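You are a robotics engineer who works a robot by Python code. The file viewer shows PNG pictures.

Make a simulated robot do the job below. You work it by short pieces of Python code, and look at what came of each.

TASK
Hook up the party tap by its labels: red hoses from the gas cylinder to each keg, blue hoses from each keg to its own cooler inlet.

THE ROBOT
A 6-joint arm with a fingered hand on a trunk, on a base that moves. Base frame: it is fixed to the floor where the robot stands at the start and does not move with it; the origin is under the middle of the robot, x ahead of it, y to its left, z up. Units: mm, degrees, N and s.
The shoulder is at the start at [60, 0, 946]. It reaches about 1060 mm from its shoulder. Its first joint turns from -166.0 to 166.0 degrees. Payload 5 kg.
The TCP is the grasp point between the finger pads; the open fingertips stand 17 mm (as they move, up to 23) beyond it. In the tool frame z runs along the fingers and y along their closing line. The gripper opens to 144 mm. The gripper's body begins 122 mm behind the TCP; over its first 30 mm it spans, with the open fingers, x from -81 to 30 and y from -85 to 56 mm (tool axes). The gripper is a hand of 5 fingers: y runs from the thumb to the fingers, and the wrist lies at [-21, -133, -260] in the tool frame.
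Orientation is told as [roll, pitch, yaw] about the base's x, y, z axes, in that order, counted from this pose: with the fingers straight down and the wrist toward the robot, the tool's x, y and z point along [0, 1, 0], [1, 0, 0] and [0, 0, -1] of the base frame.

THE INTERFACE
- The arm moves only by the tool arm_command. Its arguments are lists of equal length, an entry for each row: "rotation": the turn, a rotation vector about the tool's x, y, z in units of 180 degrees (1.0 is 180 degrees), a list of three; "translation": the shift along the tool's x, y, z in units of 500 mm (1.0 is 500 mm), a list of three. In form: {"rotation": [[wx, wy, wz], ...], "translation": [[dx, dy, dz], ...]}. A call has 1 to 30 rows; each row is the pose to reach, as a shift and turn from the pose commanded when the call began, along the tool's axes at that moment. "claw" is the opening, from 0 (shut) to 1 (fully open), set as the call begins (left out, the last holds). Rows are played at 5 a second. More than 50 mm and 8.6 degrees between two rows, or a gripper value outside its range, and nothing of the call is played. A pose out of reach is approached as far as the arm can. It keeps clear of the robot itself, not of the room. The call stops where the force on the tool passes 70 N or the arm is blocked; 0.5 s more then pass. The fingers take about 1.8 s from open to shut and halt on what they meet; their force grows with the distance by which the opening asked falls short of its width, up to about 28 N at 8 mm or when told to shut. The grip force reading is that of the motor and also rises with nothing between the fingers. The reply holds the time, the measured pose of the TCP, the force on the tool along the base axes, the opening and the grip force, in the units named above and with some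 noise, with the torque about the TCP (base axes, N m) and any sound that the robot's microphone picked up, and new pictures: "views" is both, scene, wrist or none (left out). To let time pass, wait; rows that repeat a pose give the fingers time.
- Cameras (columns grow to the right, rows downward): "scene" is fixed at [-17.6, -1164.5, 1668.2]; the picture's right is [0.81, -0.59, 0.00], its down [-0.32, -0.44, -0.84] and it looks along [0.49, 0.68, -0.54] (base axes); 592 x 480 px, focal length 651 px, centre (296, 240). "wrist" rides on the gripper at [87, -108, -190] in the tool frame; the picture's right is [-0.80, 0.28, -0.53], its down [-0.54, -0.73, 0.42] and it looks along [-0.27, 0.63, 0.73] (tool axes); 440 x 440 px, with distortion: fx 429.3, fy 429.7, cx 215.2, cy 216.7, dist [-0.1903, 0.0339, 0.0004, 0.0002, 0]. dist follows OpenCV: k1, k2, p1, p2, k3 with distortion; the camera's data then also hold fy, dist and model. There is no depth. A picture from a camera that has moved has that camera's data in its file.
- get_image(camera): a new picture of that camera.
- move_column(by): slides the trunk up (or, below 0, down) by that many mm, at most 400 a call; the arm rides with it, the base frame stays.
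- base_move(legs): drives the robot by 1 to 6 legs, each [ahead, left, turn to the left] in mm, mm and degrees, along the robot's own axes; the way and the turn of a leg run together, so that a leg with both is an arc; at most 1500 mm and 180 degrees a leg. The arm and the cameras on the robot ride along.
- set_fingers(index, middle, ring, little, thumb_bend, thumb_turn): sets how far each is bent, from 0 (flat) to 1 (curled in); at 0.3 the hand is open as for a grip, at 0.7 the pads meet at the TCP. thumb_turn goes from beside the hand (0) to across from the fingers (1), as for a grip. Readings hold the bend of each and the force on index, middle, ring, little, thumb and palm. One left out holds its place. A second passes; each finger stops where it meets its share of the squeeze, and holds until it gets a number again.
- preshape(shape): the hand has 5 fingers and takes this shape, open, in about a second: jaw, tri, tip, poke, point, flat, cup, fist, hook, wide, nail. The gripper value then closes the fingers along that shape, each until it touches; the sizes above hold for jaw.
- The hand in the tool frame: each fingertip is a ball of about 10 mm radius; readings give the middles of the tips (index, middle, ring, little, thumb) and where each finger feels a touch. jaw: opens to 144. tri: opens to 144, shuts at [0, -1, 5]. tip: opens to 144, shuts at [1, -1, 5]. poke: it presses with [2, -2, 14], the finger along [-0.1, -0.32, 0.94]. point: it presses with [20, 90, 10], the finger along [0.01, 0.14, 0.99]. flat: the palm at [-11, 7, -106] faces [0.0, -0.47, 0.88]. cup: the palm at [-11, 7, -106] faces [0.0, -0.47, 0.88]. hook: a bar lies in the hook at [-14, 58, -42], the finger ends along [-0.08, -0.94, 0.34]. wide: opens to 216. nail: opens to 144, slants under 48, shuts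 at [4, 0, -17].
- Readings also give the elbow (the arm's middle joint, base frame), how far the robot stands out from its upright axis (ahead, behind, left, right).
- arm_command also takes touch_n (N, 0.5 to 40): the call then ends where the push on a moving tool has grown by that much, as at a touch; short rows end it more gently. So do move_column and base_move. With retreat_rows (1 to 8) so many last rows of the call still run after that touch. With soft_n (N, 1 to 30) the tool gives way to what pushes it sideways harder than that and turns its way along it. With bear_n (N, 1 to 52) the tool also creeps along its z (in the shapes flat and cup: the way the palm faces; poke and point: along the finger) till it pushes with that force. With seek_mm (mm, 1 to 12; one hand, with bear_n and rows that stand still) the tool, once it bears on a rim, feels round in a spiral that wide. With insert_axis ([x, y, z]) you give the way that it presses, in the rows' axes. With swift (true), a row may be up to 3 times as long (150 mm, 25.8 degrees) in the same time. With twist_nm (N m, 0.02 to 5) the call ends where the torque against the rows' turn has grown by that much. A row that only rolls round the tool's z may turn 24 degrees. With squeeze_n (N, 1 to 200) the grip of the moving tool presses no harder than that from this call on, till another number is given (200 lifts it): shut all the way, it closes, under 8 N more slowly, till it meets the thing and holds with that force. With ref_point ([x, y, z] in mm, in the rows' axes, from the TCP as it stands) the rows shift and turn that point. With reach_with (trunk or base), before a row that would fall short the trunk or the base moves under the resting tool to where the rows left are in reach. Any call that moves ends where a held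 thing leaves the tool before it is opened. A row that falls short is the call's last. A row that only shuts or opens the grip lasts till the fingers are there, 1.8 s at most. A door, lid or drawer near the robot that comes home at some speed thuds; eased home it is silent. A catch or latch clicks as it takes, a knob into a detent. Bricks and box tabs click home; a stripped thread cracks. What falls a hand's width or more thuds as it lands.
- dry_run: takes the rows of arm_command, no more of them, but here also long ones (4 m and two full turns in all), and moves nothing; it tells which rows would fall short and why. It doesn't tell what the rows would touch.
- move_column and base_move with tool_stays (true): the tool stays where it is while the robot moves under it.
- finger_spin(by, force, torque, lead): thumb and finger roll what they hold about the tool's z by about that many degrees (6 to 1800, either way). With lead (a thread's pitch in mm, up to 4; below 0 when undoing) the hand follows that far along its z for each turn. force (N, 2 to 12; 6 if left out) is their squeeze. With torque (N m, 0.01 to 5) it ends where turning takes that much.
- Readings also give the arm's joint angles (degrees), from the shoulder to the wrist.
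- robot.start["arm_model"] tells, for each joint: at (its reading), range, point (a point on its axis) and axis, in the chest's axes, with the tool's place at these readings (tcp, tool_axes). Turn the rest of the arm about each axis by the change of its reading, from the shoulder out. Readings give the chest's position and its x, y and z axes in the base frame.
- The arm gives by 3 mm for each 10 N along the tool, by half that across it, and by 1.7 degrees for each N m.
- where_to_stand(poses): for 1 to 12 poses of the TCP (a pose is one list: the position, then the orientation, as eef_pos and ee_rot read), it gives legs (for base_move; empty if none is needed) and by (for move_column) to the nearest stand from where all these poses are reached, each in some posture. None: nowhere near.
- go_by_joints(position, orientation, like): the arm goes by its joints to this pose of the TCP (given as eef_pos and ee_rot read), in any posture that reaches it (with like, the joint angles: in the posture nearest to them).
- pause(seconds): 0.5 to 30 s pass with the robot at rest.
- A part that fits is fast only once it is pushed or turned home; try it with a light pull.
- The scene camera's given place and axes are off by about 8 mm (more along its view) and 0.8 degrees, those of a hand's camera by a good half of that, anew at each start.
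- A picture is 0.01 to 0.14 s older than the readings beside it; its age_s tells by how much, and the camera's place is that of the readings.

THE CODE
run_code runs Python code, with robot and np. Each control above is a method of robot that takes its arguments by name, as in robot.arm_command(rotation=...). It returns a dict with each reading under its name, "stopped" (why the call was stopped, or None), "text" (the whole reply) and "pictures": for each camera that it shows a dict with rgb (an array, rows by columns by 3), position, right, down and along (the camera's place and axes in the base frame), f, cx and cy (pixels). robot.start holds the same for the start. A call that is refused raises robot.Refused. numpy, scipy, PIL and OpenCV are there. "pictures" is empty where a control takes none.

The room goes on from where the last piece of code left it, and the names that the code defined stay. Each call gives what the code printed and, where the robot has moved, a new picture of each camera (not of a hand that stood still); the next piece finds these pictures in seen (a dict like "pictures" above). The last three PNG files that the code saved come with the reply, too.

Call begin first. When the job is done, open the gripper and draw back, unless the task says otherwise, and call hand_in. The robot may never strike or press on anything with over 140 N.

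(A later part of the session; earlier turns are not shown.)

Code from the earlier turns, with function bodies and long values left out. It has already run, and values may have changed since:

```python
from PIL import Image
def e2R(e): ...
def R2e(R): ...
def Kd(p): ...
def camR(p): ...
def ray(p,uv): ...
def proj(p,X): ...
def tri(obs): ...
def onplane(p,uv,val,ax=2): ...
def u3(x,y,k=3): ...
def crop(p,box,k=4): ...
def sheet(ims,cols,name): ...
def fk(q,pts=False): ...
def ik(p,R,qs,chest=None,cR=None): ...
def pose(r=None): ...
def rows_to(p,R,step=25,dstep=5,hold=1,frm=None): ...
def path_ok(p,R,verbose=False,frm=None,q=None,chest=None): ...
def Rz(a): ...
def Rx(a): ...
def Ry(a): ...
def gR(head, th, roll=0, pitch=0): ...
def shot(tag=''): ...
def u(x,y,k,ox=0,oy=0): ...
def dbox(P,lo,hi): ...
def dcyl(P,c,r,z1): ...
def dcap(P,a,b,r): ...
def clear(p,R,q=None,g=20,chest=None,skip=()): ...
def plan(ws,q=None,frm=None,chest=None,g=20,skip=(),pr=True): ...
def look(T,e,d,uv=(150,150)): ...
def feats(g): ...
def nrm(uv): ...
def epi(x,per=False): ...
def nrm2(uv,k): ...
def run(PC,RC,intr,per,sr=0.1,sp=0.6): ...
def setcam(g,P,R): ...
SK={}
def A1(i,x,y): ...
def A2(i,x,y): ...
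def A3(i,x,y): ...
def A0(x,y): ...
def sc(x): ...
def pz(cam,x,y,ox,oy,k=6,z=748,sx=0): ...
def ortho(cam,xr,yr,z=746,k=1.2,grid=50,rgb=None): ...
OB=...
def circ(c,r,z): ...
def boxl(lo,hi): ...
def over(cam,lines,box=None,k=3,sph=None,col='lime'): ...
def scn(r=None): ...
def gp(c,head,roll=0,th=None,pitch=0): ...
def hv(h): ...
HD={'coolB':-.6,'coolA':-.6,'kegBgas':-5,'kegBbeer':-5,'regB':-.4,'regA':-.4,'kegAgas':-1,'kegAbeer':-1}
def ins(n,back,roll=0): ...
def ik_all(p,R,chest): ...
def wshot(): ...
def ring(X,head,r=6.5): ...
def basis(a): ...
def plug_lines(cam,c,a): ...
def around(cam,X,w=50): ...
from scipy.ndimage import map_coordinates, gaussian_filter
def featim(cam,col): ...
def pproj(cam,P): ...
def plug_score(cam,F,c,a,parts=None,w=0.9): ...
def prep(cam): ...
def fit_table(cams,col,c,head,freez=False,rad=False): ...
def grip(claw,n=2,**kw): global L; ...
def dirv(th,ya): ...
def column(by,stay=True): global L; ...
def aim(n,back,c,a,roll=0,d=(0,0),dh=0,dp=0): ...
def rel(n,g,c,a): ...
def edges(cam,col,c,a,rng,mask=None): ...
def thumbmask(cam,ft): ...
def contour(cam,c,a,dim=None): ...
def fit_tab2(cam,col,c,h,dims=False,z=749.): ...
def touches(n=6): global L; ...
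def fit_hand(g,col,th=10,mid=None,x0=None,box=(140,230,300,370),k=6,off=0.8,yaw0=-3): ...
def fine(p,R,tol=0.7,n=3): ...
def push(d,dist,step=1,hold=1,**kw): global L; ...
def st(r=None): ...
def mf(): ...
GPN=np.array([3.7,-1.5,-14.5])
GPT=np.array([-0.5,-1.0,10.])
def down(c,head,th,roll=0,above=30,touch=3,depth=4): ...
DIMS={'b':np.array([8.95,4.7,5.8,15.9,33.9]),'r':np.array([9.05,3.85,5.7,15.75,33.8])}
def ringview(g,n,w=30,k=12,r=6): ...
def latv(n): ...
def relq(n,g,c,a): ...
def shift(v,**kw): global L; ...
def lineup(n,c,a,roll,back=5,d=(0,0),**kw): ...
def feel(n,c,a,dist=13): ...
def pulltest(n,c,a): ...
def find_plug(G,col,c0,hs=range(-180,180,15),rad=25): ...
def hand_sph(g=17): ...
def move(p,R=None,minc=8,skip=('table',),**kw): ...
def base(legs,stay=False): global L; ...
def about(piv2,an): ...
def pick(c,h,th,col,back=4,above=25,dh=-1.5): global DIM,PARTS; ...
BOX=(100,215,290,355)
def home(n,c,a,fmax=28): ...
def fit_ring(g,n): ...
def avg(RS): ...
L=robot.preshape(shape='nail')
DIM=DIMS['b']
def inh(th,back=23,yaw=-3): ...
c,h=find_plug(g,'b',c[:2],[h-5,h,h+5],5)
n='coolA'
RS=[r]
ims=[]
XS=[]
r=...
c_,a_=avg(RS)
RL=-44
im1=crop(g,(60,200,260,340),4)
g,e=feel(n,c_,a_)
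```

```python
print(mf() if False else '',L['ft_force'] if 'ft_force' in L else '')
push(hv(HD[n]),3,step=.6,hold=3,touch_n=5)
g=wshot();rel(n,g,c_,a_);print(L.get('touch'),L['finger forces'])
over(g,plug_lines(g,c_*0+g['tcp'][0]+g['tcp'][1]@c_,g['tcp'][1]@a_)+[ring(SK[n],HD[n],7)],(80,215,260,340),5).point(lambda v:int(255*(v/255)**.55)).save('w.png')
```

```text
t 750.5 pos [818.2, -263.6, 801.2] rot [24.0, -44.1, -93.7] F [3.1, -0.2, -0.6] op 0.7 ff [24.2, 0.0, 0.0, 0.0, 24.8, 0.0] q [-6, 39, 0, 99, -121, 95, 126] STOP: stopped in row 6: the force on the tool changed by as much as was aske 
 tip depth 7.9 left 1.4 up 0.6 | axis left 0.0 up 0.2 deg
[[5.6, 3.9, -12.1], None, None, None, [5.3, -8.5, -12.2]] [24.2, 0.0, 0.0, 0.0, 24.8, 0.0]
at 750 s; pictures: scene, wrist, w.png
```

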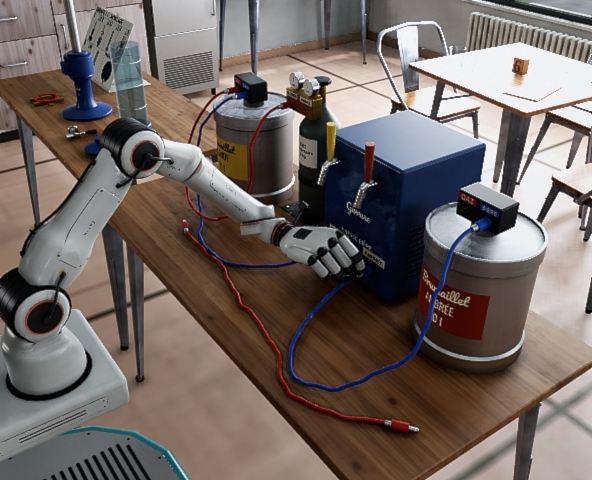

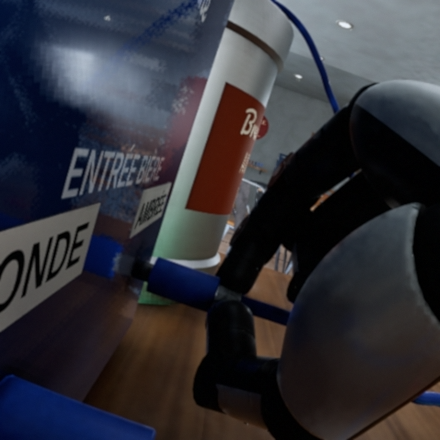

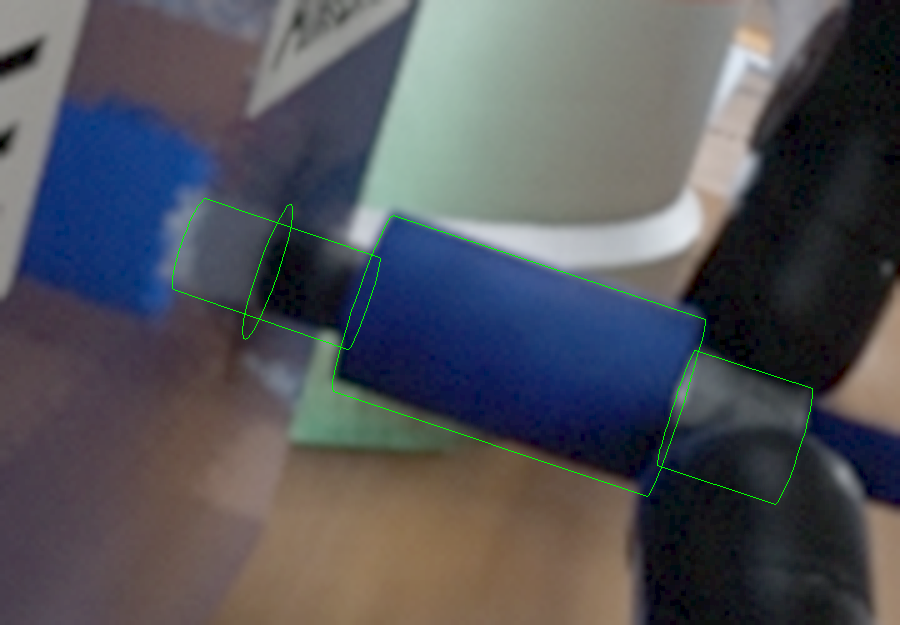

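```python
ok=home(n,c_,a_);print('snap',ok)
g=wshot();crop(g,(80,215,260,340),5).point(lambda v:int(255*(v/255)**.55)).save('w.png')
```

```text
t 751.8 pos [818.6, -263.9, 801.1] rot [24.1, -44.0, -93.9] F [-1.3, -0.3, 0.0] op 1.1 ff [13.4, 0.0, 0.0, 0.0, 13.0, 0.0] q [-6, 40, 0, 98, -121, 95, 126]  ['mean force: [-1.29, -0.19, 0.28]']
   rel [8.54 0.52 0.14]
t 753.2 pos [818.7, -265.1, 800.9] rot [24.1, -44.2, -93.8] F [-3.8, 0.4, -0.6] op 1.0 ff [23.3, 0.1, 0.1, 0.0, 24.0, 0.0] q [-6, 40, 0, 98, -121, 95, 126]  ['mean force: [-3.47, -0.02, -0.83]']
   rel [ 8.82 -0.16 -0.6 ]
t 754.6 pos [820.7, -264.1, 802.1] rot [24.0, -44.1, -93.7] F [-6.0, 0.2, -1.7] op 0.9 ff [23.4, 0.2, 0.1, 0.0, 24.3, 0.0] q [-6, 40, 0, 98, -121, 95, 126]  ['mean force: [-4.6, 0.33, -1.11]']
   rel [10.8   0.75  0.57]
t 756.0 pos [822.3, -264.2, 801.5] rot [24.1, -44.0, -93.9] F [-8.0, -0.6, 0.2] op 0.9 ff [23.7, 0.0, 0.1, 0.0, 23.8, 0.1] q [-6, 40, 0, 98, -121, 95, 126]  ['mean force: [-8.15, -0.11, -0.85]']
   rel [12.34  0.49 -0.13]
t 757.4 pos [823.3, -265.4, 801.7] rot [24.1, -44.0, -94.0] F [-11.0, 0.4, -1.0] op 0.8 ff [24.5, 0.1, 0.0, 0.0, 23.9, 0.1] q [-6, 40, 0, 97, -121, 95, 126]  ['mean force: [-11.76, -0.66, -0.63]']
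   rel [13.73 -1.04  0.09]
t 758.8 pos [824.8, -265.0, 801.5] rot [24.2, -44.0, -94.1] F [-15.6, -0.3, 0.1] op 0.8 ff [25.8, 0.0, 0.0, 0.0, 23.4, 0.0] q [-6, 40, 0, 97, -121, 95, 126]  ['mean force: [-15.64, -0.22, -0.15]']
   rel [14.84 -1.   -0.01]
t 760.2 pos [828.5, -264.6, 801.5] rot [24.2, -44.0, -94.0] F [-12.4, -0.7, 0.2] op 0.8 ff [26.1, 0.0, 0.0, 0.0, 23.9, 0.0] q [-6, 41, 0, 96, -121, 95, 126]  ['mean force: [-11.85, -0.34, 0.14]', 'heard: snap']
   rel [17.88 -0.5  -0.05]
t 761.6 pos [829.7, -265.3, 802.6] rot [24.2, -44.0, -94.1] F [-14.3, -0.6, -0.1] op 0.8 ff [26.4, 0.0, 0.1, 0.1, 24.2, 0.0] q [-6, 41, 0, 96, -121, 95, 125]  ['mean force: [-14.31, -0.48, 0.53]']
   rel [19.37 -1.15  0.98]
snap True
at 762 s; pictures: scene, wrist, w.png
```

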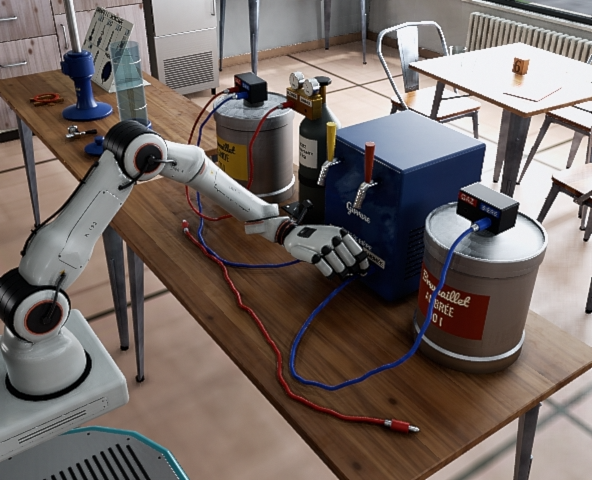

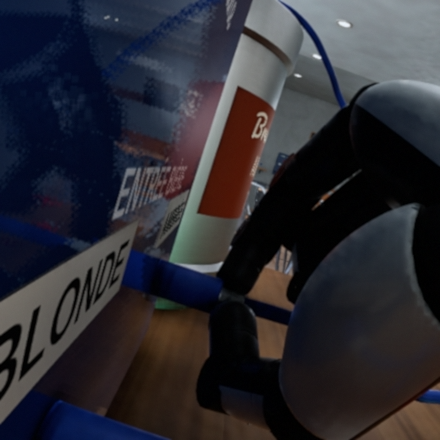

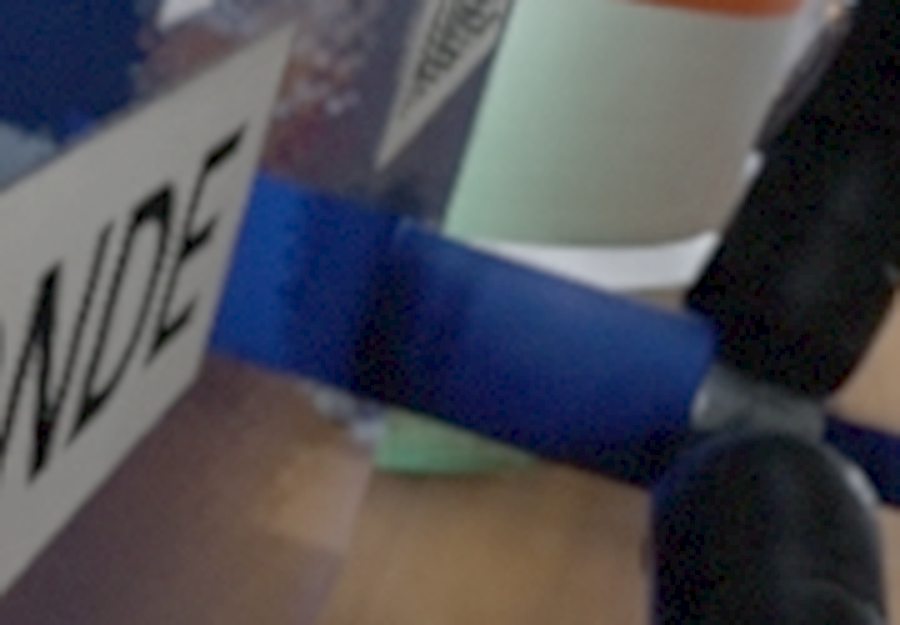

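```python
f,e=pulltest(n,c_,a_);print(f,e)
g=wshot();crop(g,(80,215,260,340),5).point(lambda v:int(255*(v/255)**.55)).save('w.png')
```

```text
t 763.1 pos [829.5, -265.2, 802.7] rot [24.1, -44.0, -94.0] F [-8.9, -1.1, 0.6] op 0.7 ff [26.2, 0.0, 0.0, 0.0, 24.1, 0.0] q [-6, 41, 0, 96, -121, 95, 125]  ['mean force: [-8.13, -0.49, 0.01]']
t 764.6 pos [829.2, -265.0, 802.9] rot [24.1, -44.1, -94.0] F [-1.3, -2.8, -0.8] op 0.4 ff [26.0, 0.0, 0.0, 0.1, 24.2, 0.0] q [-6, 41, 0, 96, -121, 95, 125]  ['mean force: [-1.44, -1.84, -0.3]']
t 765.9 pos [827.2, -264.7, 802.0] rot [24.1, -43.9, -94.1] F [1.0, -0.8, 1.0] op 0.5 ff [26.2, 0.0, 0.0, 0.0, 22.6, 0.0] q [-6, 41, 0, 96, -121, 95, 125]  ['mean force: [0.37, -1.39, 1.54]']
t 767.0 pos [827.3, -264.4, 802.1] rot [24.0, -44.0, -93.9] F [3.8, -2.0, 1.3] op 0.4 ff [26.5, 0.0, 0.0, 0.0, 23.3, 0.0] q [-6, 41, 0, 96, -121, 95, 125]  ['mean force: [4.36, -2.08, 0.84]']
 tip depth 17.9 left -0.1 up -0.4 | axis left -0.1 up 0.2 deg
t 768.1 pos [827.4, -264.7, 802.0] rot [23.9, -44.0, -93.8] F [2.9, -1.7, 0.3] op 0.4 ff [26.6, 0.0, 0.0, 0.0, 24.0, 0.1] q [-6, 41, 0, 96, -121, 95, 125]  ['mean force: [2.54, -1.02, 0.76]']
4.381542249395425 [17.86 -0.14 -0.36]
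at 768 s; pictures: scene, wrist, w.png
```

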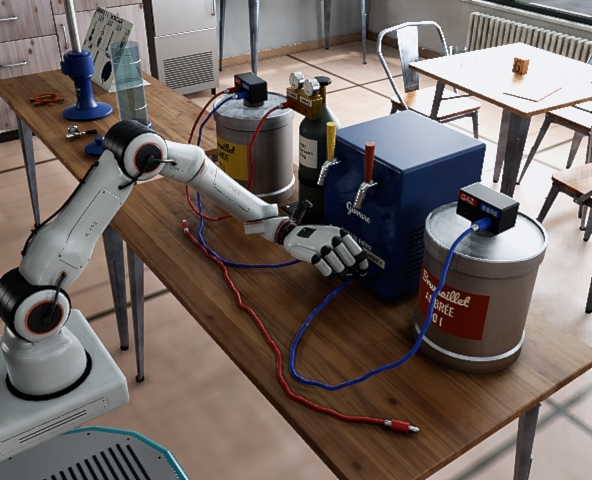

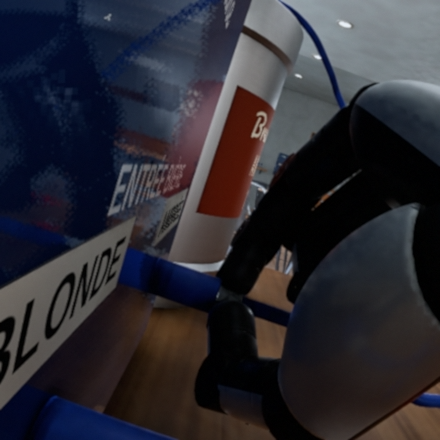

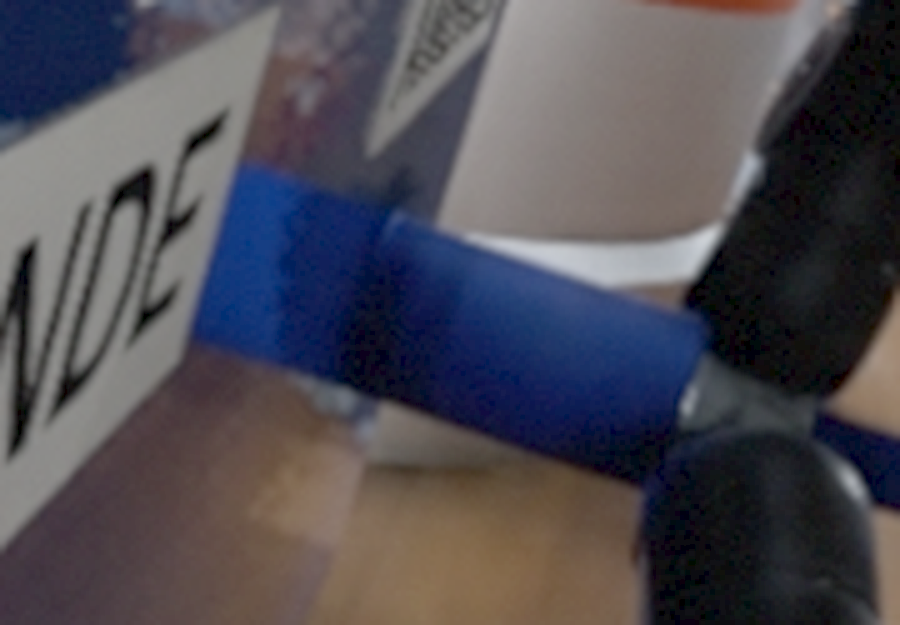

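```python
grip(0.17,4)
p,R=pose()
plan([(p+[-16,16,20],R),(p+[-100,20,40],R)],g=24)
move(p+[-16,16,20],minc=5,step=6,touch_n=6)
move(p+[-110,20,40],minc=5,step=12,touch_n=8)
OB['plugCA']=lambda P:np.minimum(dcap(P,SK['coolA'],SK['coolA']-[32,0,0],9),dcap(P,SK['coolA']-[32,0,0],(750,-265,785),6))
S=scn();ortho(S,(400,1050),(-820,620),k=1.0).save('o.png')
```

```text
t 769.7 pos [829.2, -264.6, 802.2] rot [24.1, -44.1, -93.9] F [-0.3, -0.4, 0.6] op 25.6 ff [0.1, 0.1, 0.0, 0.0, 0.0, 0.0] q [-6, 41, 0, 96, -121, 95, 125]  ['mean force: [0.88, -0.33, 0.02]']
  grip 0.1 tips [2.7, 23.4, -16.0] [2.8, -23.8, -16.8] touch None T [0.0, 0.01, 0.01]
[ 813.2 -248.6  822.2] [ 24. -44. -94.] err 0.0 jump 3 m5 97 [  -8.   37.    0.   99. -120.   97.  124.] (np.float64(30.2), 'plugCB', 7)
[ 729.2 -244.6  842.2] [ 24. -44. -94.] err 0.0 jump 6 m5 97 [ -10.   25.    0.  116. -120.   98.  128.] (np.float64(41.6), 'plugCB', 6)
t 771.3 pos [812.1, -248.8, 822.2] rot [24.0, -44.0, -93.7] F [0.6, 0.2, 0.2] op 25.6 ff [0.1, 0.0, 0.1, 0.0, 0.1, 0.1] q [-8, 37, 0, 100, -120, 97, 124]  
t 775.7 pos [716.9, -244.2, 840.9] rot [24.0, -44.1, -93.7] F [-0.5, 0.1, -0.5] op 25.6 ff [0.1, 0.0, 0.0, 0.0, 0.0, 0.0] q [-10, 24, 0, 118, -120, 99, 129]
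at 776 s; pictures: scene, wrist, o.png
```

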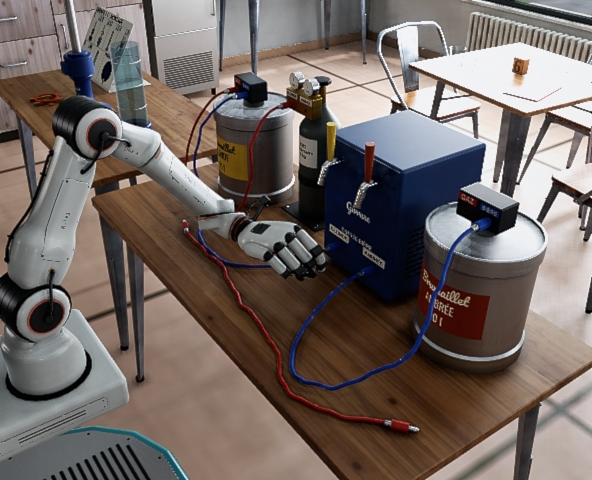

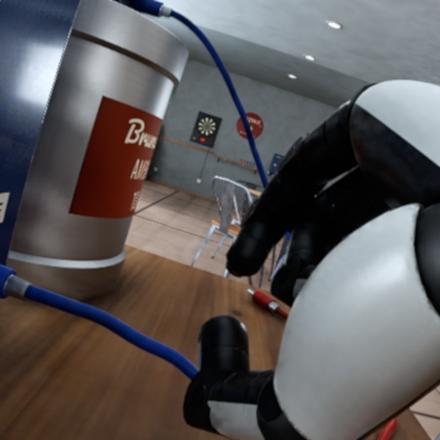

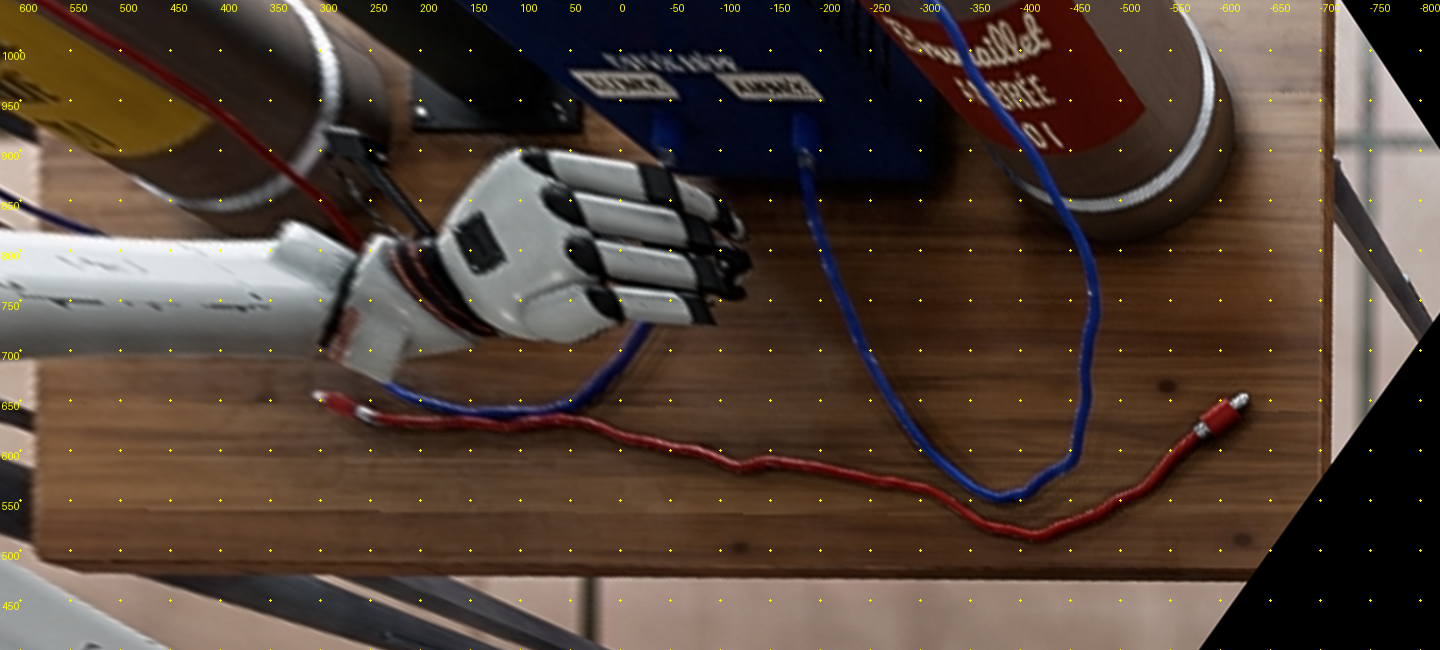

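```python
move(*gp([640,-250,880],0,-15,22),quiet=True)
move(*gp([570,-330,900],-10,0,22),quiet=True);st()
g1=wshot()
base([[0,-240,0]]);g2=wshot();S=scn()
Image.fromarray(g1['rgb']).resize((880,880),Image.BICUBIC).save('w1.png')
crop(S,(340,190,540,460),4).save('s.png')
```

```text
t 779.2 pos [571.9, -332.7, 885.8] rot [21.9, -0.2, -99.9] F [-0.1, 0.0, 0.1] op 25.5 ff [0.0, 0.0, 0.0, 0.0, 0.0, 0.1] q [20, -13, 0, 128, -62, 56, 101]  
t 781.0 pos [571.1, -572.8, 885.3] rot [21.9, -0.1, -99.7] F [0.2, 0.2, 0.6] op 25.5 ff [0.0, 0.0, 0.0, 0.0, 0.1, 0.0] q [20, -13, 0, 128, -62, 55, 101]  
  base [95.5, -306.8, -0.4]
at 781 s; pictures: scene, wrist, w1.png, s.png
```

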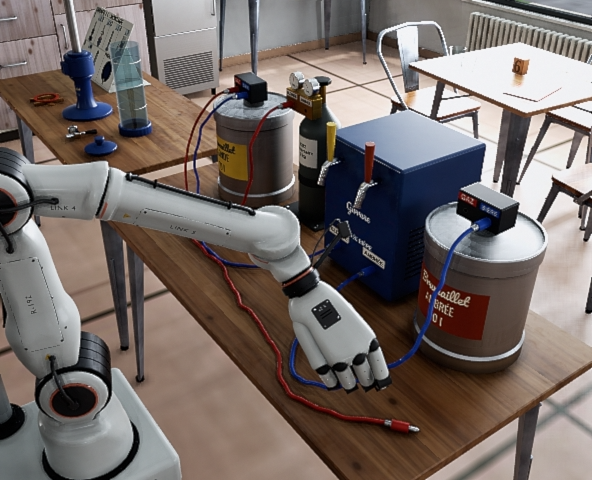

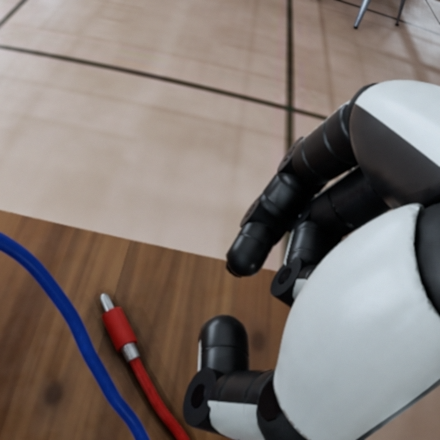

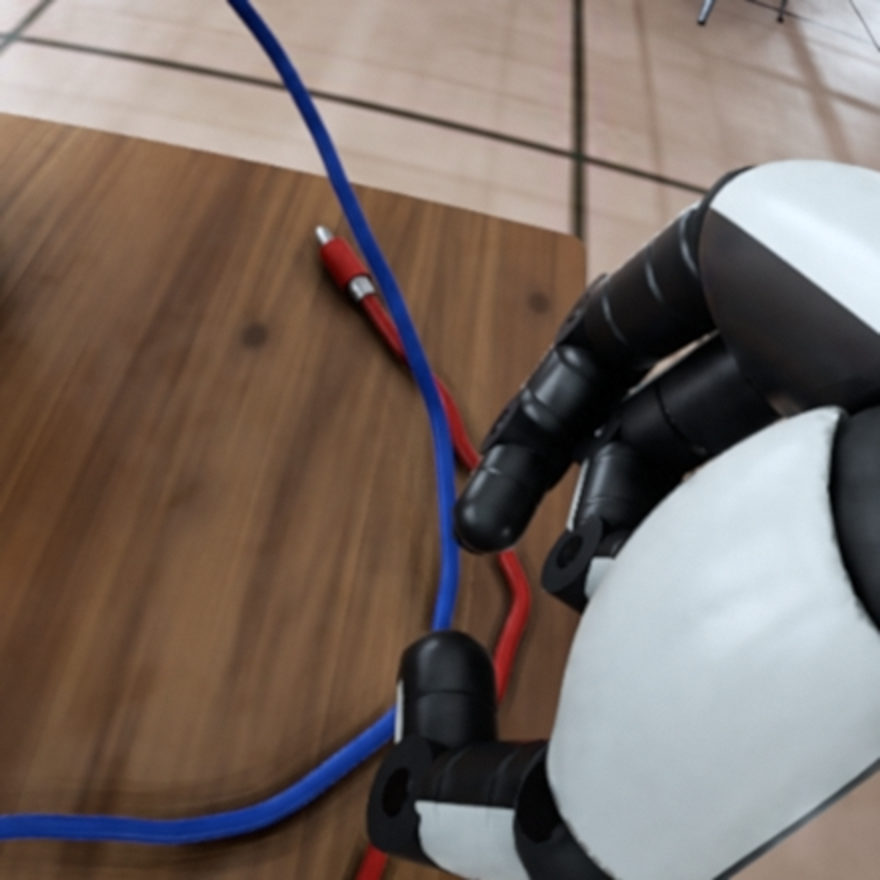

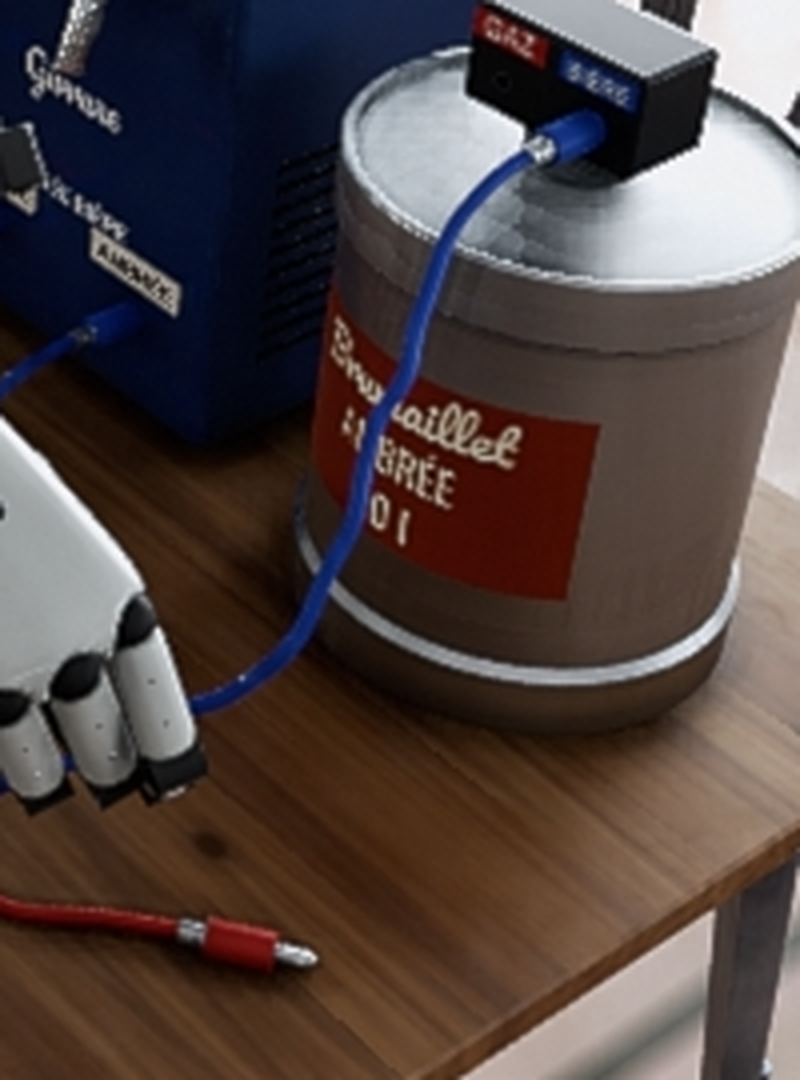

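```python
from scipy.ndimage import distance_transform_edt as edt
def bmask(g):
    x=g['rgb'].astype(float);return (x[...,2]>60)&(x[...,2]>1.8*x[...,0]+10)&(x[...,2]>1.4*x[...,1])
def hose3d(pts,gs,mf_=bmask,zr=(744,1060)):
    Ds=[edt(~mf_(g))-edt(mf_(g)) for g in gs];out=[]
    for uv in pts:
        zs=np.arange(*zr,2.);X=np.array([onplane(S,uv,z) for z in zs]);row=[]
        for g,D in zip(gs,Ds):
            q=pproj(g,X);ok=(q>0).all(1)&(q<439).all(1);d=np.where(ok,map_coordinates(D,[q[:,1],q[:,0]],order=1,mode='nearest'),99);i=d.argmin();row.append((np.round(X[i]),round(d[i],1)))
        print(np.round(uv),row)
pts=[np.array([340,190])+np.array(p)/4 for p in[(470,205),(440,260),(410,370),(375,430),(355,520),(320,590),(290,655),(200,705)]]+[np.array(p,float) for p in[(365,376),(345,385),(330,388),(300,378)]]
hose3d(pts,[g1,g2])
DIM=DIMS['r'];PARTS=[(16,34,DIM[1]),(-16,16,9),(-28,-16,5.9)]
c,h=find_plug(g2,'r',(636,-598),range(-70,-25,10),10)
over(g2,plug_lines(g2,c,hv(h)),(60,270,200,400),5).save('w.png')
```

```text
Traceback (most recent call last):
  File "code107", line 12, in <module>
    hose3d(pts,[g1,g2])
    ~~~~~~^^^^^^^^^^^^^
  File "code107", line 9, in hose3d
    q=pproj(g,X);ok=(q>0).all(1)&(q<439).all(1);d=np.where(ok,map_coordinates(D,[q[:,1],q[:,0]],order=1,mode='nearest'),99);i=d.argmin();row.append((np.round(X[i]),round(d[i],1)))
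  File "code23", line 13, in pproj
    Xc=(P-cam['position'])@cam['_R'];n=Xc[:,:2]/Xc[:,2:];r2=(n**2).sum(1,keepdims=True);K,D=cam['_K']
                           ~~~^^^^^^
KeyError: '_R'
at 781 s; pictures: none, as the robot has not moved
```

```python
prep(g1);prep(g2)
hose3d(pts,[g1,g2])
DIM=DIMS['r'];PARTS=[(16,34,DIM[1]),(-16,16,9),(-28,-16,5.9)]
c,h=find_plug(g2,'r',(636,-598),range(-70,-25,10),10)
over(g2,plug_lines(g2,c,hv(h)),(60,270,200,400),5).save('w.png')
```

```text
[458. 241.] [(array([1201., -221.,  744.]), np.float64(99.0)), (array([1201., -221.,  744.]), np.float64(99.0))]
[450. 255.] [(array([1135., -255.,  744.]), np.float64(99.0)), (array([1135., -255.,  744.]), np.float64(99.0))]
[442. 282.] [(array([1030., -329.,  744.]), np.float64(99.0)), (array([1030., -329.,  744.]), np.float64(99.0))]
[434. 298.] [(array([ 969., -359.,  744.]), np.float64(99.0)), (array([ 969., -359.,  744.]), np.float64(99.0))]
[429. 320.] [(array([ 734., -549.,  914.]), np.float64(56.3)), (array([ 900., -412.,  744.]), np.float64(99.0))]
[420. 338.] [(array([ 690., -572.,  910.]), np.float64(-2.0)), (array([ 681., -580.,  920.]), np.float64(24.7))]
[412. 354.] [(array([ 672., -576.,  884.]), np.float64(-2.7)), (array([ 672., -576.,  884.]), np.float64(-5.5))]
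[390. 366.] [(array([ 641., -554.,  854.]), np.float64(-3.1)), (array([ 641., -554.,  854.]), np.float64(-6.5))]
[365. 376.] [(array([ 609., -524.,  824.]), np.float64(-3.8)), (array([ 609., -524.,  824.]), np.float64(-4.6))]
[345. 385.] [(array([ 583., -499.,  796.]), np.float64(-4.0)), (array([ 566., -518.,  822.]), np.float64(49.2))]
[330. 388.] [(array([ 566., -476.,  780.]), np.float64(-3.1)), (array([ 589., -448.,  744.]), np.float64(99.0))]
[300. 378.] [(array([ 551., -400.,  754.]), np.float64(-4.0)), (array([ 557., -392.,  744.]), np.float64(99.0))]
plug [  78.   631.2 -603.7  -53. ]
at 781 s; pictures: w.png
```

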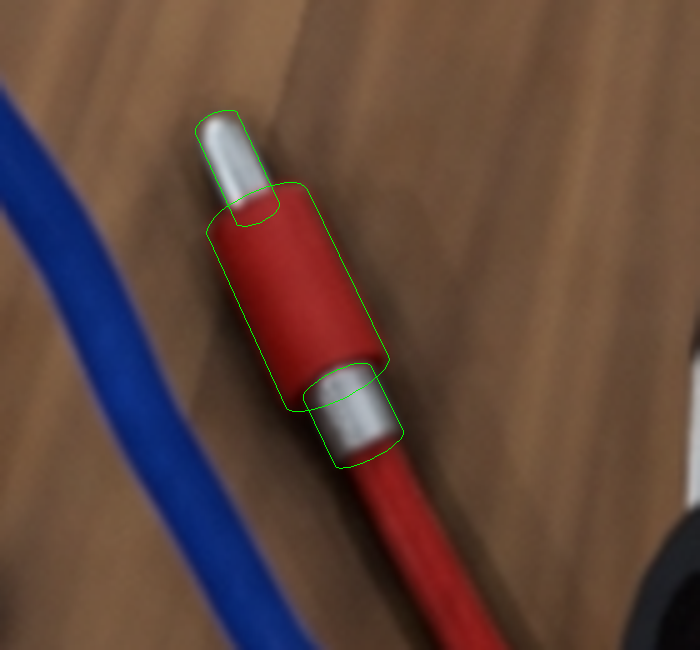

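```python
BH=np.array([(851,-521,1055),(800,-530,1045),(765,-545,1015),(730,-555,965),(690,-572,910),(672,-576,884),(641,-554,854),(609,-524,824),(583,-499,796),(566,-476,780),(551,-400,754),(600,-320,748),(700,-275,765),(820,-256,808)],float)
OB['hoseA']=lambda P:np.minimum.reduce([dcap(P,BH[i],BH[i+1],5) for i in range(len(BH)-1)])
over(S,[BH],(270,190,540,460),3).save('s.png') if False else None
q0=np.array(L['joint angles'])
for pos in[(520,-640),(540,-640),(560,-640),(520,-610),(540,-670)]:
    row=[]
    for hh in(-90,-75,-60,-45):
        for th in(15,25):
            p,R=gp([*pos,749],hh,0,th);q,e=ik(p,R,q0);cl=clear(p,R,q,26,None,('table',))[0];row.append('%d/%d:%.0f%s%d%s'%(hh,th,cl[0],cl[1][-2:],cl[2],'' if e<1 else '!'))
    print(pos,row)
GP=GPT
for hh,rl,th in[(127,0,10),(127,-20,10),(127,-30,10),(127,-25,20),(127,-25,0)]:
    p,R=gp([631,-604,750],hh,rl,th);print(hh,rl,th,clear(p,R,None,26,None,())[:2],[np.round(x) for x in ik_all(p,R,np.array(L['chest position']))][:2])
GP=GPN
```

```text
(520, -640) ['-90/15:12eA23!', '-90/25:18eA22!', '-75/15:41eA22!', '-75/25:36eA21!', '-60/15:53eA25!', '-60/25:55eA8!', '-45/15:44eA32!', '-45/25:54eA32!']
(540, -640) ['-90/15:-4eA23!', '-90/25:5eA21!', '-75/15:27eA23!', '-75/25:22eA21!', '-60/15:42eA25!', '-60/25:39eA8!', '-45/15:35eA25!', '-45/25:49eA7!']
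(560, -640) ['-90/15:-21eA23!', '-90/25:-10eA21!', '-75/15:12eA23!', '-75/25:7eA21!', '-60/15:26eA8!', '-60/25:23eA8!', '-45/15:20eA25!', '-45/25:35eA7!']
(520, -610) ['-90/15:21eA23!', '-90/25:18eA21!', '-75/15:36eA7!', '-75/25:29eA7!', '-60/15:38eA7!', '-60/25:36eA7!', '-45/15:41eA32!', '-45/25:46eA7!']
(540, -670) ['-90/15:-1eA23!', '-90/25:-12eA23!', '-75/15:18eA23!', '-75/25:22eA22!', '-60/15:45eA22!', '-60/25:45eA22!', '-45/15:45eA32!', '-45/25:55eA32!']
127 0 10 [(np.float64(9.0), 'hoseA', 3), (np.float64(25.2), 'table', 5)] [array([ -4.,  22.,   0., 133., -48.,  35.,  80.])]
127 -20 10 [(np.float64(5.8), 'table', 5), (np.float64(17.1), 'hoseA', 3)] [array([  3.,  26.,   0., 136., -35.,  46.,  58.]), array([   3.,   26.,    0.,  136., -158., -143.,  -65.])]
127 -30 10 [(np.float64(-4.4), 'table', 5), (np.float64(32.8), 'hoseA', 2)] [array([  6.,  30.,   0., 136., -31.,  54.,  47.]), array([   6.,   30.,    0.,  136., -148., -151.,  -69.])]
127 -25 20 [(np.float64(0.1), 'table', 5), (np.float64(33.2), 'hoseA', 3)] [array([  4.,  35.,   0., 125., -41.,  61.,  57.]), array([   4.,   35.,    0.,  125., -150., -158.,  -53.])]
127 -25 0 [(np.float64(0.5), 'table', 5), (np.float64(18.6), 'hoseA', 3)] [array([  6.,  21.,   0., 146., -23.,  40.,  46.]), array([   6.,   21.,    0.,  146., -152., -136.,  -82.])]
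at 781 s; pictures: none, as the robot has not moved
```

```python
print(L['chest position'],L['chest axes'])
GP=GPN
ws=[gp([540,-620,900],-10,0,22),gp([540,-640,900],40,0,15),gp([540,-650,880],90,0,15),gp([560,-655,800],127,0,22),gp([631,-604,780],127,0,22),gp([631,-604,749],127,0,22),gp([535,-630,755],122,0,22)]
_=plan(ws,g=26,skip=('table',))
```

```text
[94.2, -305.7, 905.5] [[1.0, -0.0012, -0.0003], [0.0012, 1.0, -0.0004], [0.0003, 0.0004, 1.0]]
[ 541.71 -621.82  885.17] [  22.   -0. -100.] err 272.0 jump 71 m5 8 [ 17.  -1.   0. 147. -37.   8. 172.] (np.float64(72.3), 'hoseA', 5)
[ 541.1  -641.03  885.04] [ 15.   0. -50.] err 233.8 jump 3 m5 9 [  3.  -6.   0. 147. -56.   9. 172.] (np.float64(92.0), 'hoseA', 5)
[ 541.5  -649.82  865.04] [15.  0. -0.] err 71.5 jump 11 m5 9 [  9.   2.   0. 147. -42.  28. 107.] (np.float64(94.4), 'hoseA', 1)
[ 559.99 -652.5   785.17] [22.  0. 37.] err 0.0 jump 6 m5 33 [  4.  28.   0. 122. -62.  59.  75.] (np.float64(66.6), 'hoseA', 3)
[ 630.99 -601.5   765.17] [22.  0. 37.] err 0.0 jump 3 m5 51 [ -4.  30.   0. 121. -55.  51.  83.] (np.float64(15.8), 'hoseA', 3)
[ 630.99 -601.5   734.17] [22.  0. 37.] err 0.0 jump 3 m5 48 [ -4.  32.   0. 122. -54.  48.  82.] (np.float64(33.6), 'hoseA', 19)
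[ 535.21 -627.51  740.17] [22. -0. 32.] err 0.0 jump 5 m5 46 [  5.  24.   0. 135. -54.  46.  77.] (np.float64(35.0), 'hoseA', 3)
at 781 s; pictures: none, as the robot has not moved
```

```python
q0=np.array(robot.start['arm_model']['at'])
a,b=fk(np.array(L['joint angles']));print(np.array(L['chest axes']).T@a+L['chest position'],pose()[0])
```

```text
[ 571.69 -572.95  886.07] [ 571.1 -572.8  885.3]
at 781 s; pictures: none, as the robot has not moved
```

```python
_=plan(ws,g=26,skip=('table',))
print()
qc=np.array(L['joint angles'])
for ch in([95,-307,905],[33,-307,905],[33,-420,905],[95,-420,905],[33,-520,850]):
    row=[]
    for hh in(-80,-65,-50):
        p,R=gp([530,-632,749],hh,0,24);q,e=ik(p,R,qc,np.array(ch));row.append((np.round(q).tolist(),round(e),clear(p,R,q,26,ch,('table',))[0]))
    print(ch,*row,sep='\n   ')
```

```text
[ 541.71 -621.82  885.17] [  22.   -0. -100.] err 0.0 jump 5 m5 48 [ 29. -14.   0. 130. -58.  48.  94.] (np.float64(72.3), 'hoseA', 5)
[ 541.1  -641.03  885.04] [ 15.   0. -50.] err 0.0 jump 19 m5 29 [ 51.  -9.   0. 123.  16.  36. -23.] (np.float64(92.0), 'hoseA', 5)
[ 541.5  -649.82  865.04] [15.  0. -0.] err 0.0 jump 14 m5 40 [ 60.  12.   0. 102.  22.  76. -95.] (np.float64(94.4), 'hoseA', 1)
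[ 559.99 -652.5   785.17] [22.  0. 37.] err 0.0 jump 6 m5 81 [  55.   39.    0.   77.    2.  107. -127.] (np.float64(66.6), 'hoseA', 3)
[ 630.99 -601.5   765.17] [22.  0. 37.] err 0.0 jump 3 m5 100 [  47.   41.    0.   76.    9.  100. -119.] (np.float64(15.8), 'hoseA', 3)
[ 630.99 -601.5   734.17] [22.  0. 37.] err 0.0 jump 3 m5 96 [  47.   43.    0.   77.   11.   96. -120.] (np.float64(33.6), 'hoseA', 19)
[ 535.21 -627.51  740.17] [22. -0. 32.] err 0.0 jump 5 m5 95 [  56.   35.    0.   90.   10.   95. -125.] (np.float64(35.0), 'hoseA', 3)

[95, -307, 905]
   ([21.0, 25.0, 0.0, 107.0, -64.0, 92.0, 148.0], 0, (np.float64(23.1), 'hoseA', 21))
   ([20.0, 19.0, 0.0, 116.0, -68.0, 80.0, 147.0], 0, (np.float64(39.3), 'hoseA', 8))
   ([20.0, 13.0, 0.0, 125.0, -72.0, 68.0, 145.0], 0, (np.float64(48.0), 'hoseA', 7))
[33, -307, 905]
   ([18.0, 33.0, 0.0, 94.0, -65.0, 98.0, 144.0], 0, (np.float64(23.1), 'hoseA', 21))
   ([17.0, 27.0, 0.0, 104.0, -68.0, 85.0, 143.0], 0, (np.float64(39.3), 'hoseA', 8))
   ([18.0, 21.0, 0.0, 114.0, -71.0, 72.0, 142.0], 0, (np.float64(48.0), 'hoseA', 7))
[33, -420, 905]
   ([7.0, 30.0, 0.0, 100.0, -61.0, 102.0, 151.0], 0, (np.float64(23.1), 'hoseA', 21))
   ([5.0, 24.0, 0.0, 109.0, -64.0, 91.0, 149.0], 0, (np.float64(39.3), 'hoseA', 8))
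   ([4.0, 18.0, 0.0, 118.0, -68.0, 80.0, 148.0], 0, (np.float64(48.0), 'hoseA', 7))
[95, -420, 905]
   ([8.0, 21.0, 0.0, 112.0, -59.0, 96.0, 155.0], 0, (np.float64(23.1), 'hoseA', 21))
   ([6.0, 16.0, 0.0, 121.0, -63.0, 87.0, 153.0], 0, (np.float64(39.3), 'hoseA', 8))
   ([5.0, 10.0, 0.0, 129.0, -68.0, 77.0, 151.0], 0, (np.float64(48.0), 'hoseA', 7))
[33, -520, 850]
   ([-3.0, 24.0, 0.0, 99.0, -61.0, 115.0, 150.0], 0, (np.float64(23.1), 'hoseA', 21))
   ([-6.0, 19.0, 0.0, 107.0, -63.0, 105.0, 147.0], 0, (np.float64(39.3), 'hoseA', 8))
   ([-8.0, 13.0, 0.0, 115.0, -66.0, 95.0, 144.0], 0, (np.float64(48.0), 'hoseA', 7))
at 781 s; pictures: none, as the robot has not moved
```

```python
grip(0.21,2)
for w in ws[:4]: move(*w,quiet=True,touch_n=8,step=25,dstep=5)
st();g=wshot();c,h=find_plug(g,'r',(631,-604),[-58,-53,-48],5)
over(g,plug_lines(g,c,hv(h)),(0,120,440,440),2).save('w.png')
```

```text
t 782.4 pos [571.5, -572.4, 884.8] rot [21.9, 0.0, -99.8] F [0.7, -0.5, 0.7] op 27.9 ff [0.1, 0.0, 0.0, 0.0, 0.0, 0.0] q [19, -13, 0, 128, -62, 56, 101]  ['mean force: [-0.07, -0.18, 0.05]']
  grip 0.1 tips [3.7, 25.9, -15.8] [2.8, -27.5, -17.8] touch None T [-0.02, 0.0, 0.01]
t 795.2 pos [558.5, -651.8, 785.0] rot [22.1, 0.2, 36.6] F [0.8, -0.6, -0.4] op 27.9 ff [0.1, 0.0, 0.1, 0.1, 0.0, 0.0] q [55, 38, 0, 78, 2, 107, -127]  
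plug [  38.   632.  -605.4  -50.9]
at 795 s; pictures: scene, wrist, w.png
```

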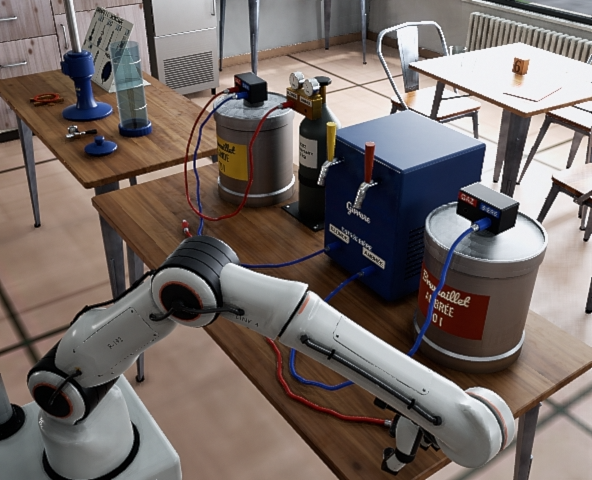

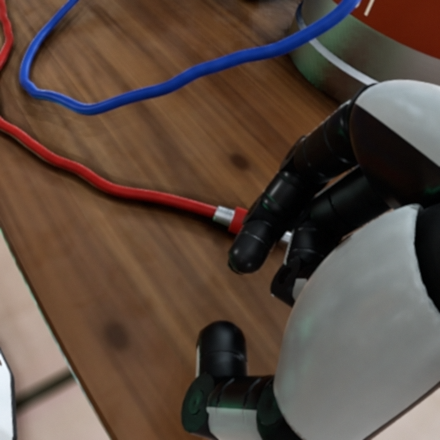

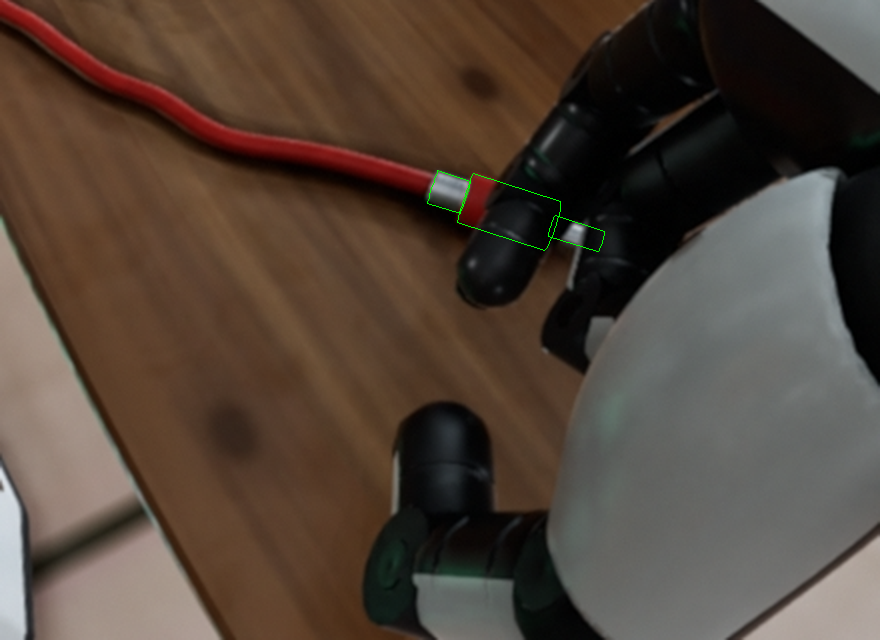

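```python
down([631.4,-604,749],126,21,above=28,depth=5)
grip(0,6,squeeze_n=6);grip(0,3,squeeze_n=12)
p,R=pose();move(p+[0,0,7],step=4,quiet=True)
move(*gp([580,-632,756],126,0,21),step=8,touch_n=6,quiet=True)
move(*gp([532,-640,756],128,0,21),step=8,touch_n=6)
S=scn();ortho(S,(400,1050),(-820,620),k=1.0).save('o.png')
```

```text
t 800.6 pos [631.0, -601.2, 735.7] rot [21.3, 0.2, 36.2] F [0.0, 0.3, 0.6] op 27.8 ff [0.4, 0.0, 0.0, 0.1, 0.3, 0.1] q [47, 42, 0, 79, 12, 94, -119] STOP: stopped in row 8: the force on the tool changed by as much as was aske 
 tips z [751.7, 753.5] touch [[-4.5, 18.4, -7.6], None, None, None, None] [array([ 650. , -595.9,  741.1])]
t 802.3 pos [631.0, -601.2, 735.4] rot [21.3, 0.2, 36.2] F [-0.7, -0.2, 0.5] op 12.4 ff [4.9, 0.0, 0.0, 0.0, 4.9, 0.0] q [47, 42, 0, 79, 12, 94, -119]  ['mean force: [0.17, 0.01, 0.5]']
  grip 5.7 tips [5.1, 14.2, -16.2] [3.3, -17.9, -18.1] touch [[3.6, 8.1, -15.3], None, None, None, [2.8, -9.4, -15.4]] T [0.03, -0.01, -0.01]
t 803.1 pos [631.0, -601.2, 735.4] rot [21.3, 0.2, 36.2] F [-0.2, 0.0, 0.3] op 10.8 ff [9.9, 0.0, 0.0, 0.0, 9.6, 0.0] q [47, 42, 0, 79, 12, 94, -119]  ['mean force: [0.24, -0.19, -0.36]']
  grip 12.4 tips [5.1, 14.2, -16.2] [3.3, -17.9, -18.1] touch [[4.4, 7.9, -14.4], None, None, None, [3.0, -9.1, -15.2]] T [0.0, 0.02, -0.03]
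t 809.2 pos [532.0, -637.6, 740.9] rot [21.0, -0.1, 37.6] F [0.4, 0.5, -0.4] op 10.8 ff [10.0, 0.0, 0.1, 0.0, 9.4, 0.0] q [56, 36, 0, 87, 6, 99, -130]
at 809 s; pictures: scene, wrist, o.png
```

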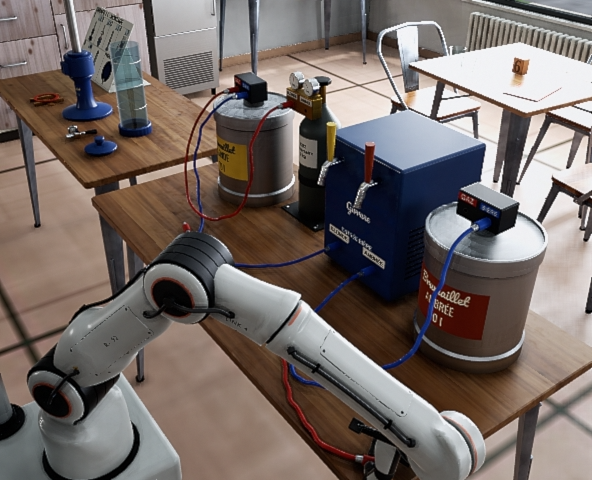

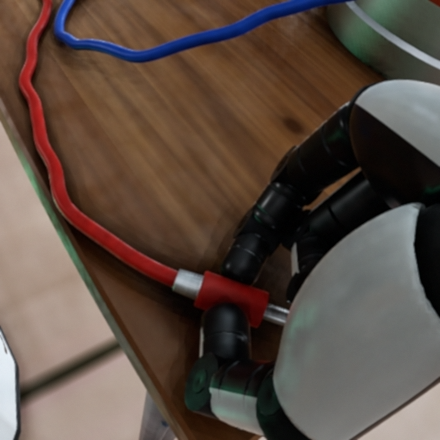

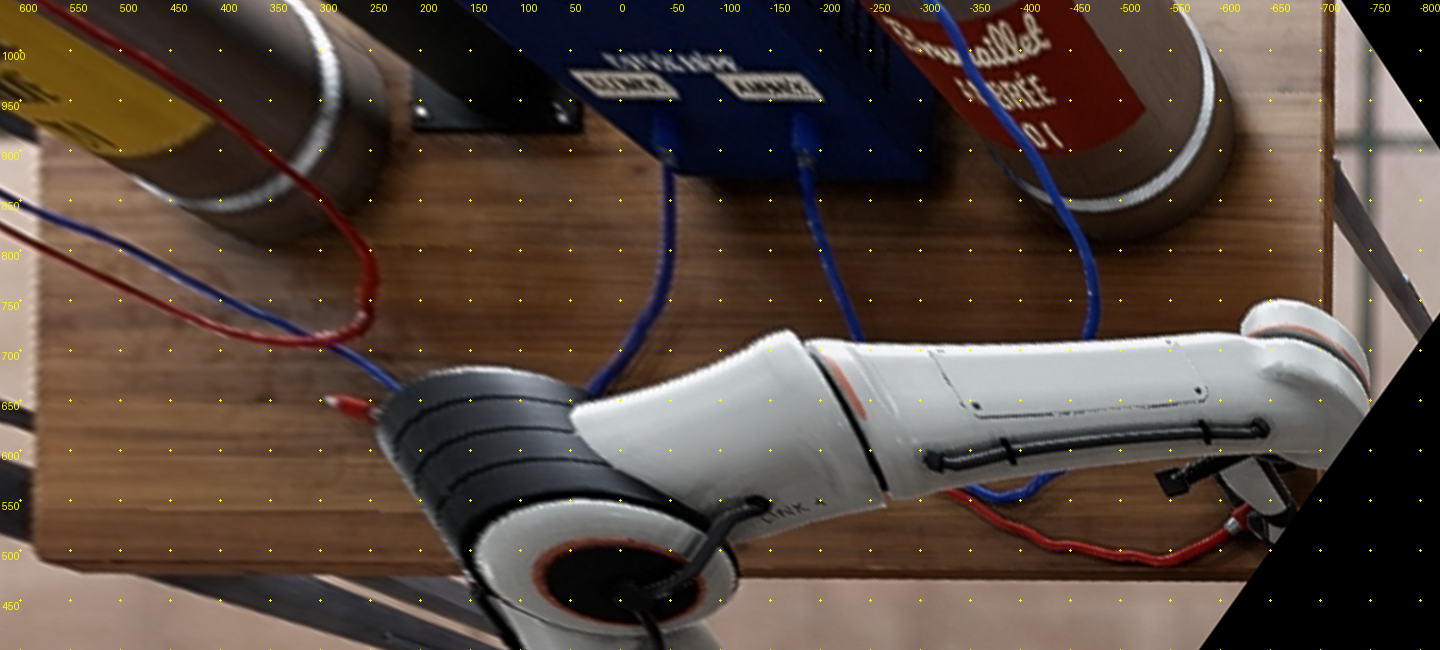

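```python
move(*gp([538,-642,755],118,0,21),step=6,dstep=2.5,touch_n=6,quiet=True)
move(*gp([538,-642,746],118,0,21),step=1.2,touch_n=2.5)
grip(0.12,3);grip(0.21,3)
g=wshot();im1=crop(g,(0,120,440,440),2)
p,R=pose();move(p+[0,0,35],step=7,quiet=True)
move(*gp([540,-660,830],110,0,18),quiet=True);st()
g=wshot();c,h=find_plug(g,'r',(538,-642),range(-90,-45,10),15)
sheet([im1,over(g,plug_lines(g,c,hv(h)),(0,120,440,440),2)],1,'w.png')
```

```text
t 813.0 pos [537.4, -639.3, 733.7] rot [20.7, -0.1, 28.1] F [0.1, 0.5, 0.2] op 11.3 ff [10.2, 0.1, 0.0, 0.0, 10.2, 0.1] q [57, 34, 0, 91, 13, 91, -123] STOP: stopped in row 8: the force on the tool changed by as much as was aske 
t 814.7 pos [537.4, -639.3, 733.5] rot [20.7, -0.1, 28.1] F [-0.7, 0.4, 0.4] op 17.9 ff [0.0, 0.0, 0.0, 0.1, 0.1, 0.1] q [57, 34, 0, 91, 13, 91, -123]  ['mean force: [0.07, -0.03, 0.72]']
  grip 0.0 tips [4.5, 17.6, -16.1] [4.3, -21.4, -17.9] touch None T [0.01, -0.01, -0.02]
t 816.2 pos [537.4, -639.3, 733.5] rot [20.7, -0.1, 28.1] F [0.2, -0.1, -0.3] op 30.5 ff [0.1, 0.1, 0.0, 0.1, 0.0, 0.0] q [57, 34, 0, 91, 13, 91, -123]  ['mean force: [-0.34, 0.0, 0.3]']
  grip 0.1 tips [3.1, 24.2, -16.8] [2.9, -21.7, -19.4] touch None T [0.01, -0.02, -0.01]
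t 818.8 pos [541.0, -658.8, 814.6] rot [18.3, 0.3, 20.0] F [0.1, 0.1, 0.3] op 29.8 ff [0.0, 0.1, 0.0, 0.0, 0.0, 0.0] q [59, 26, 0, 90, 13, 92, -114]  
plug [  60.   537.1 -643.3  -69.6]
at 819 s; pictures: scene, wrist, w.png
```

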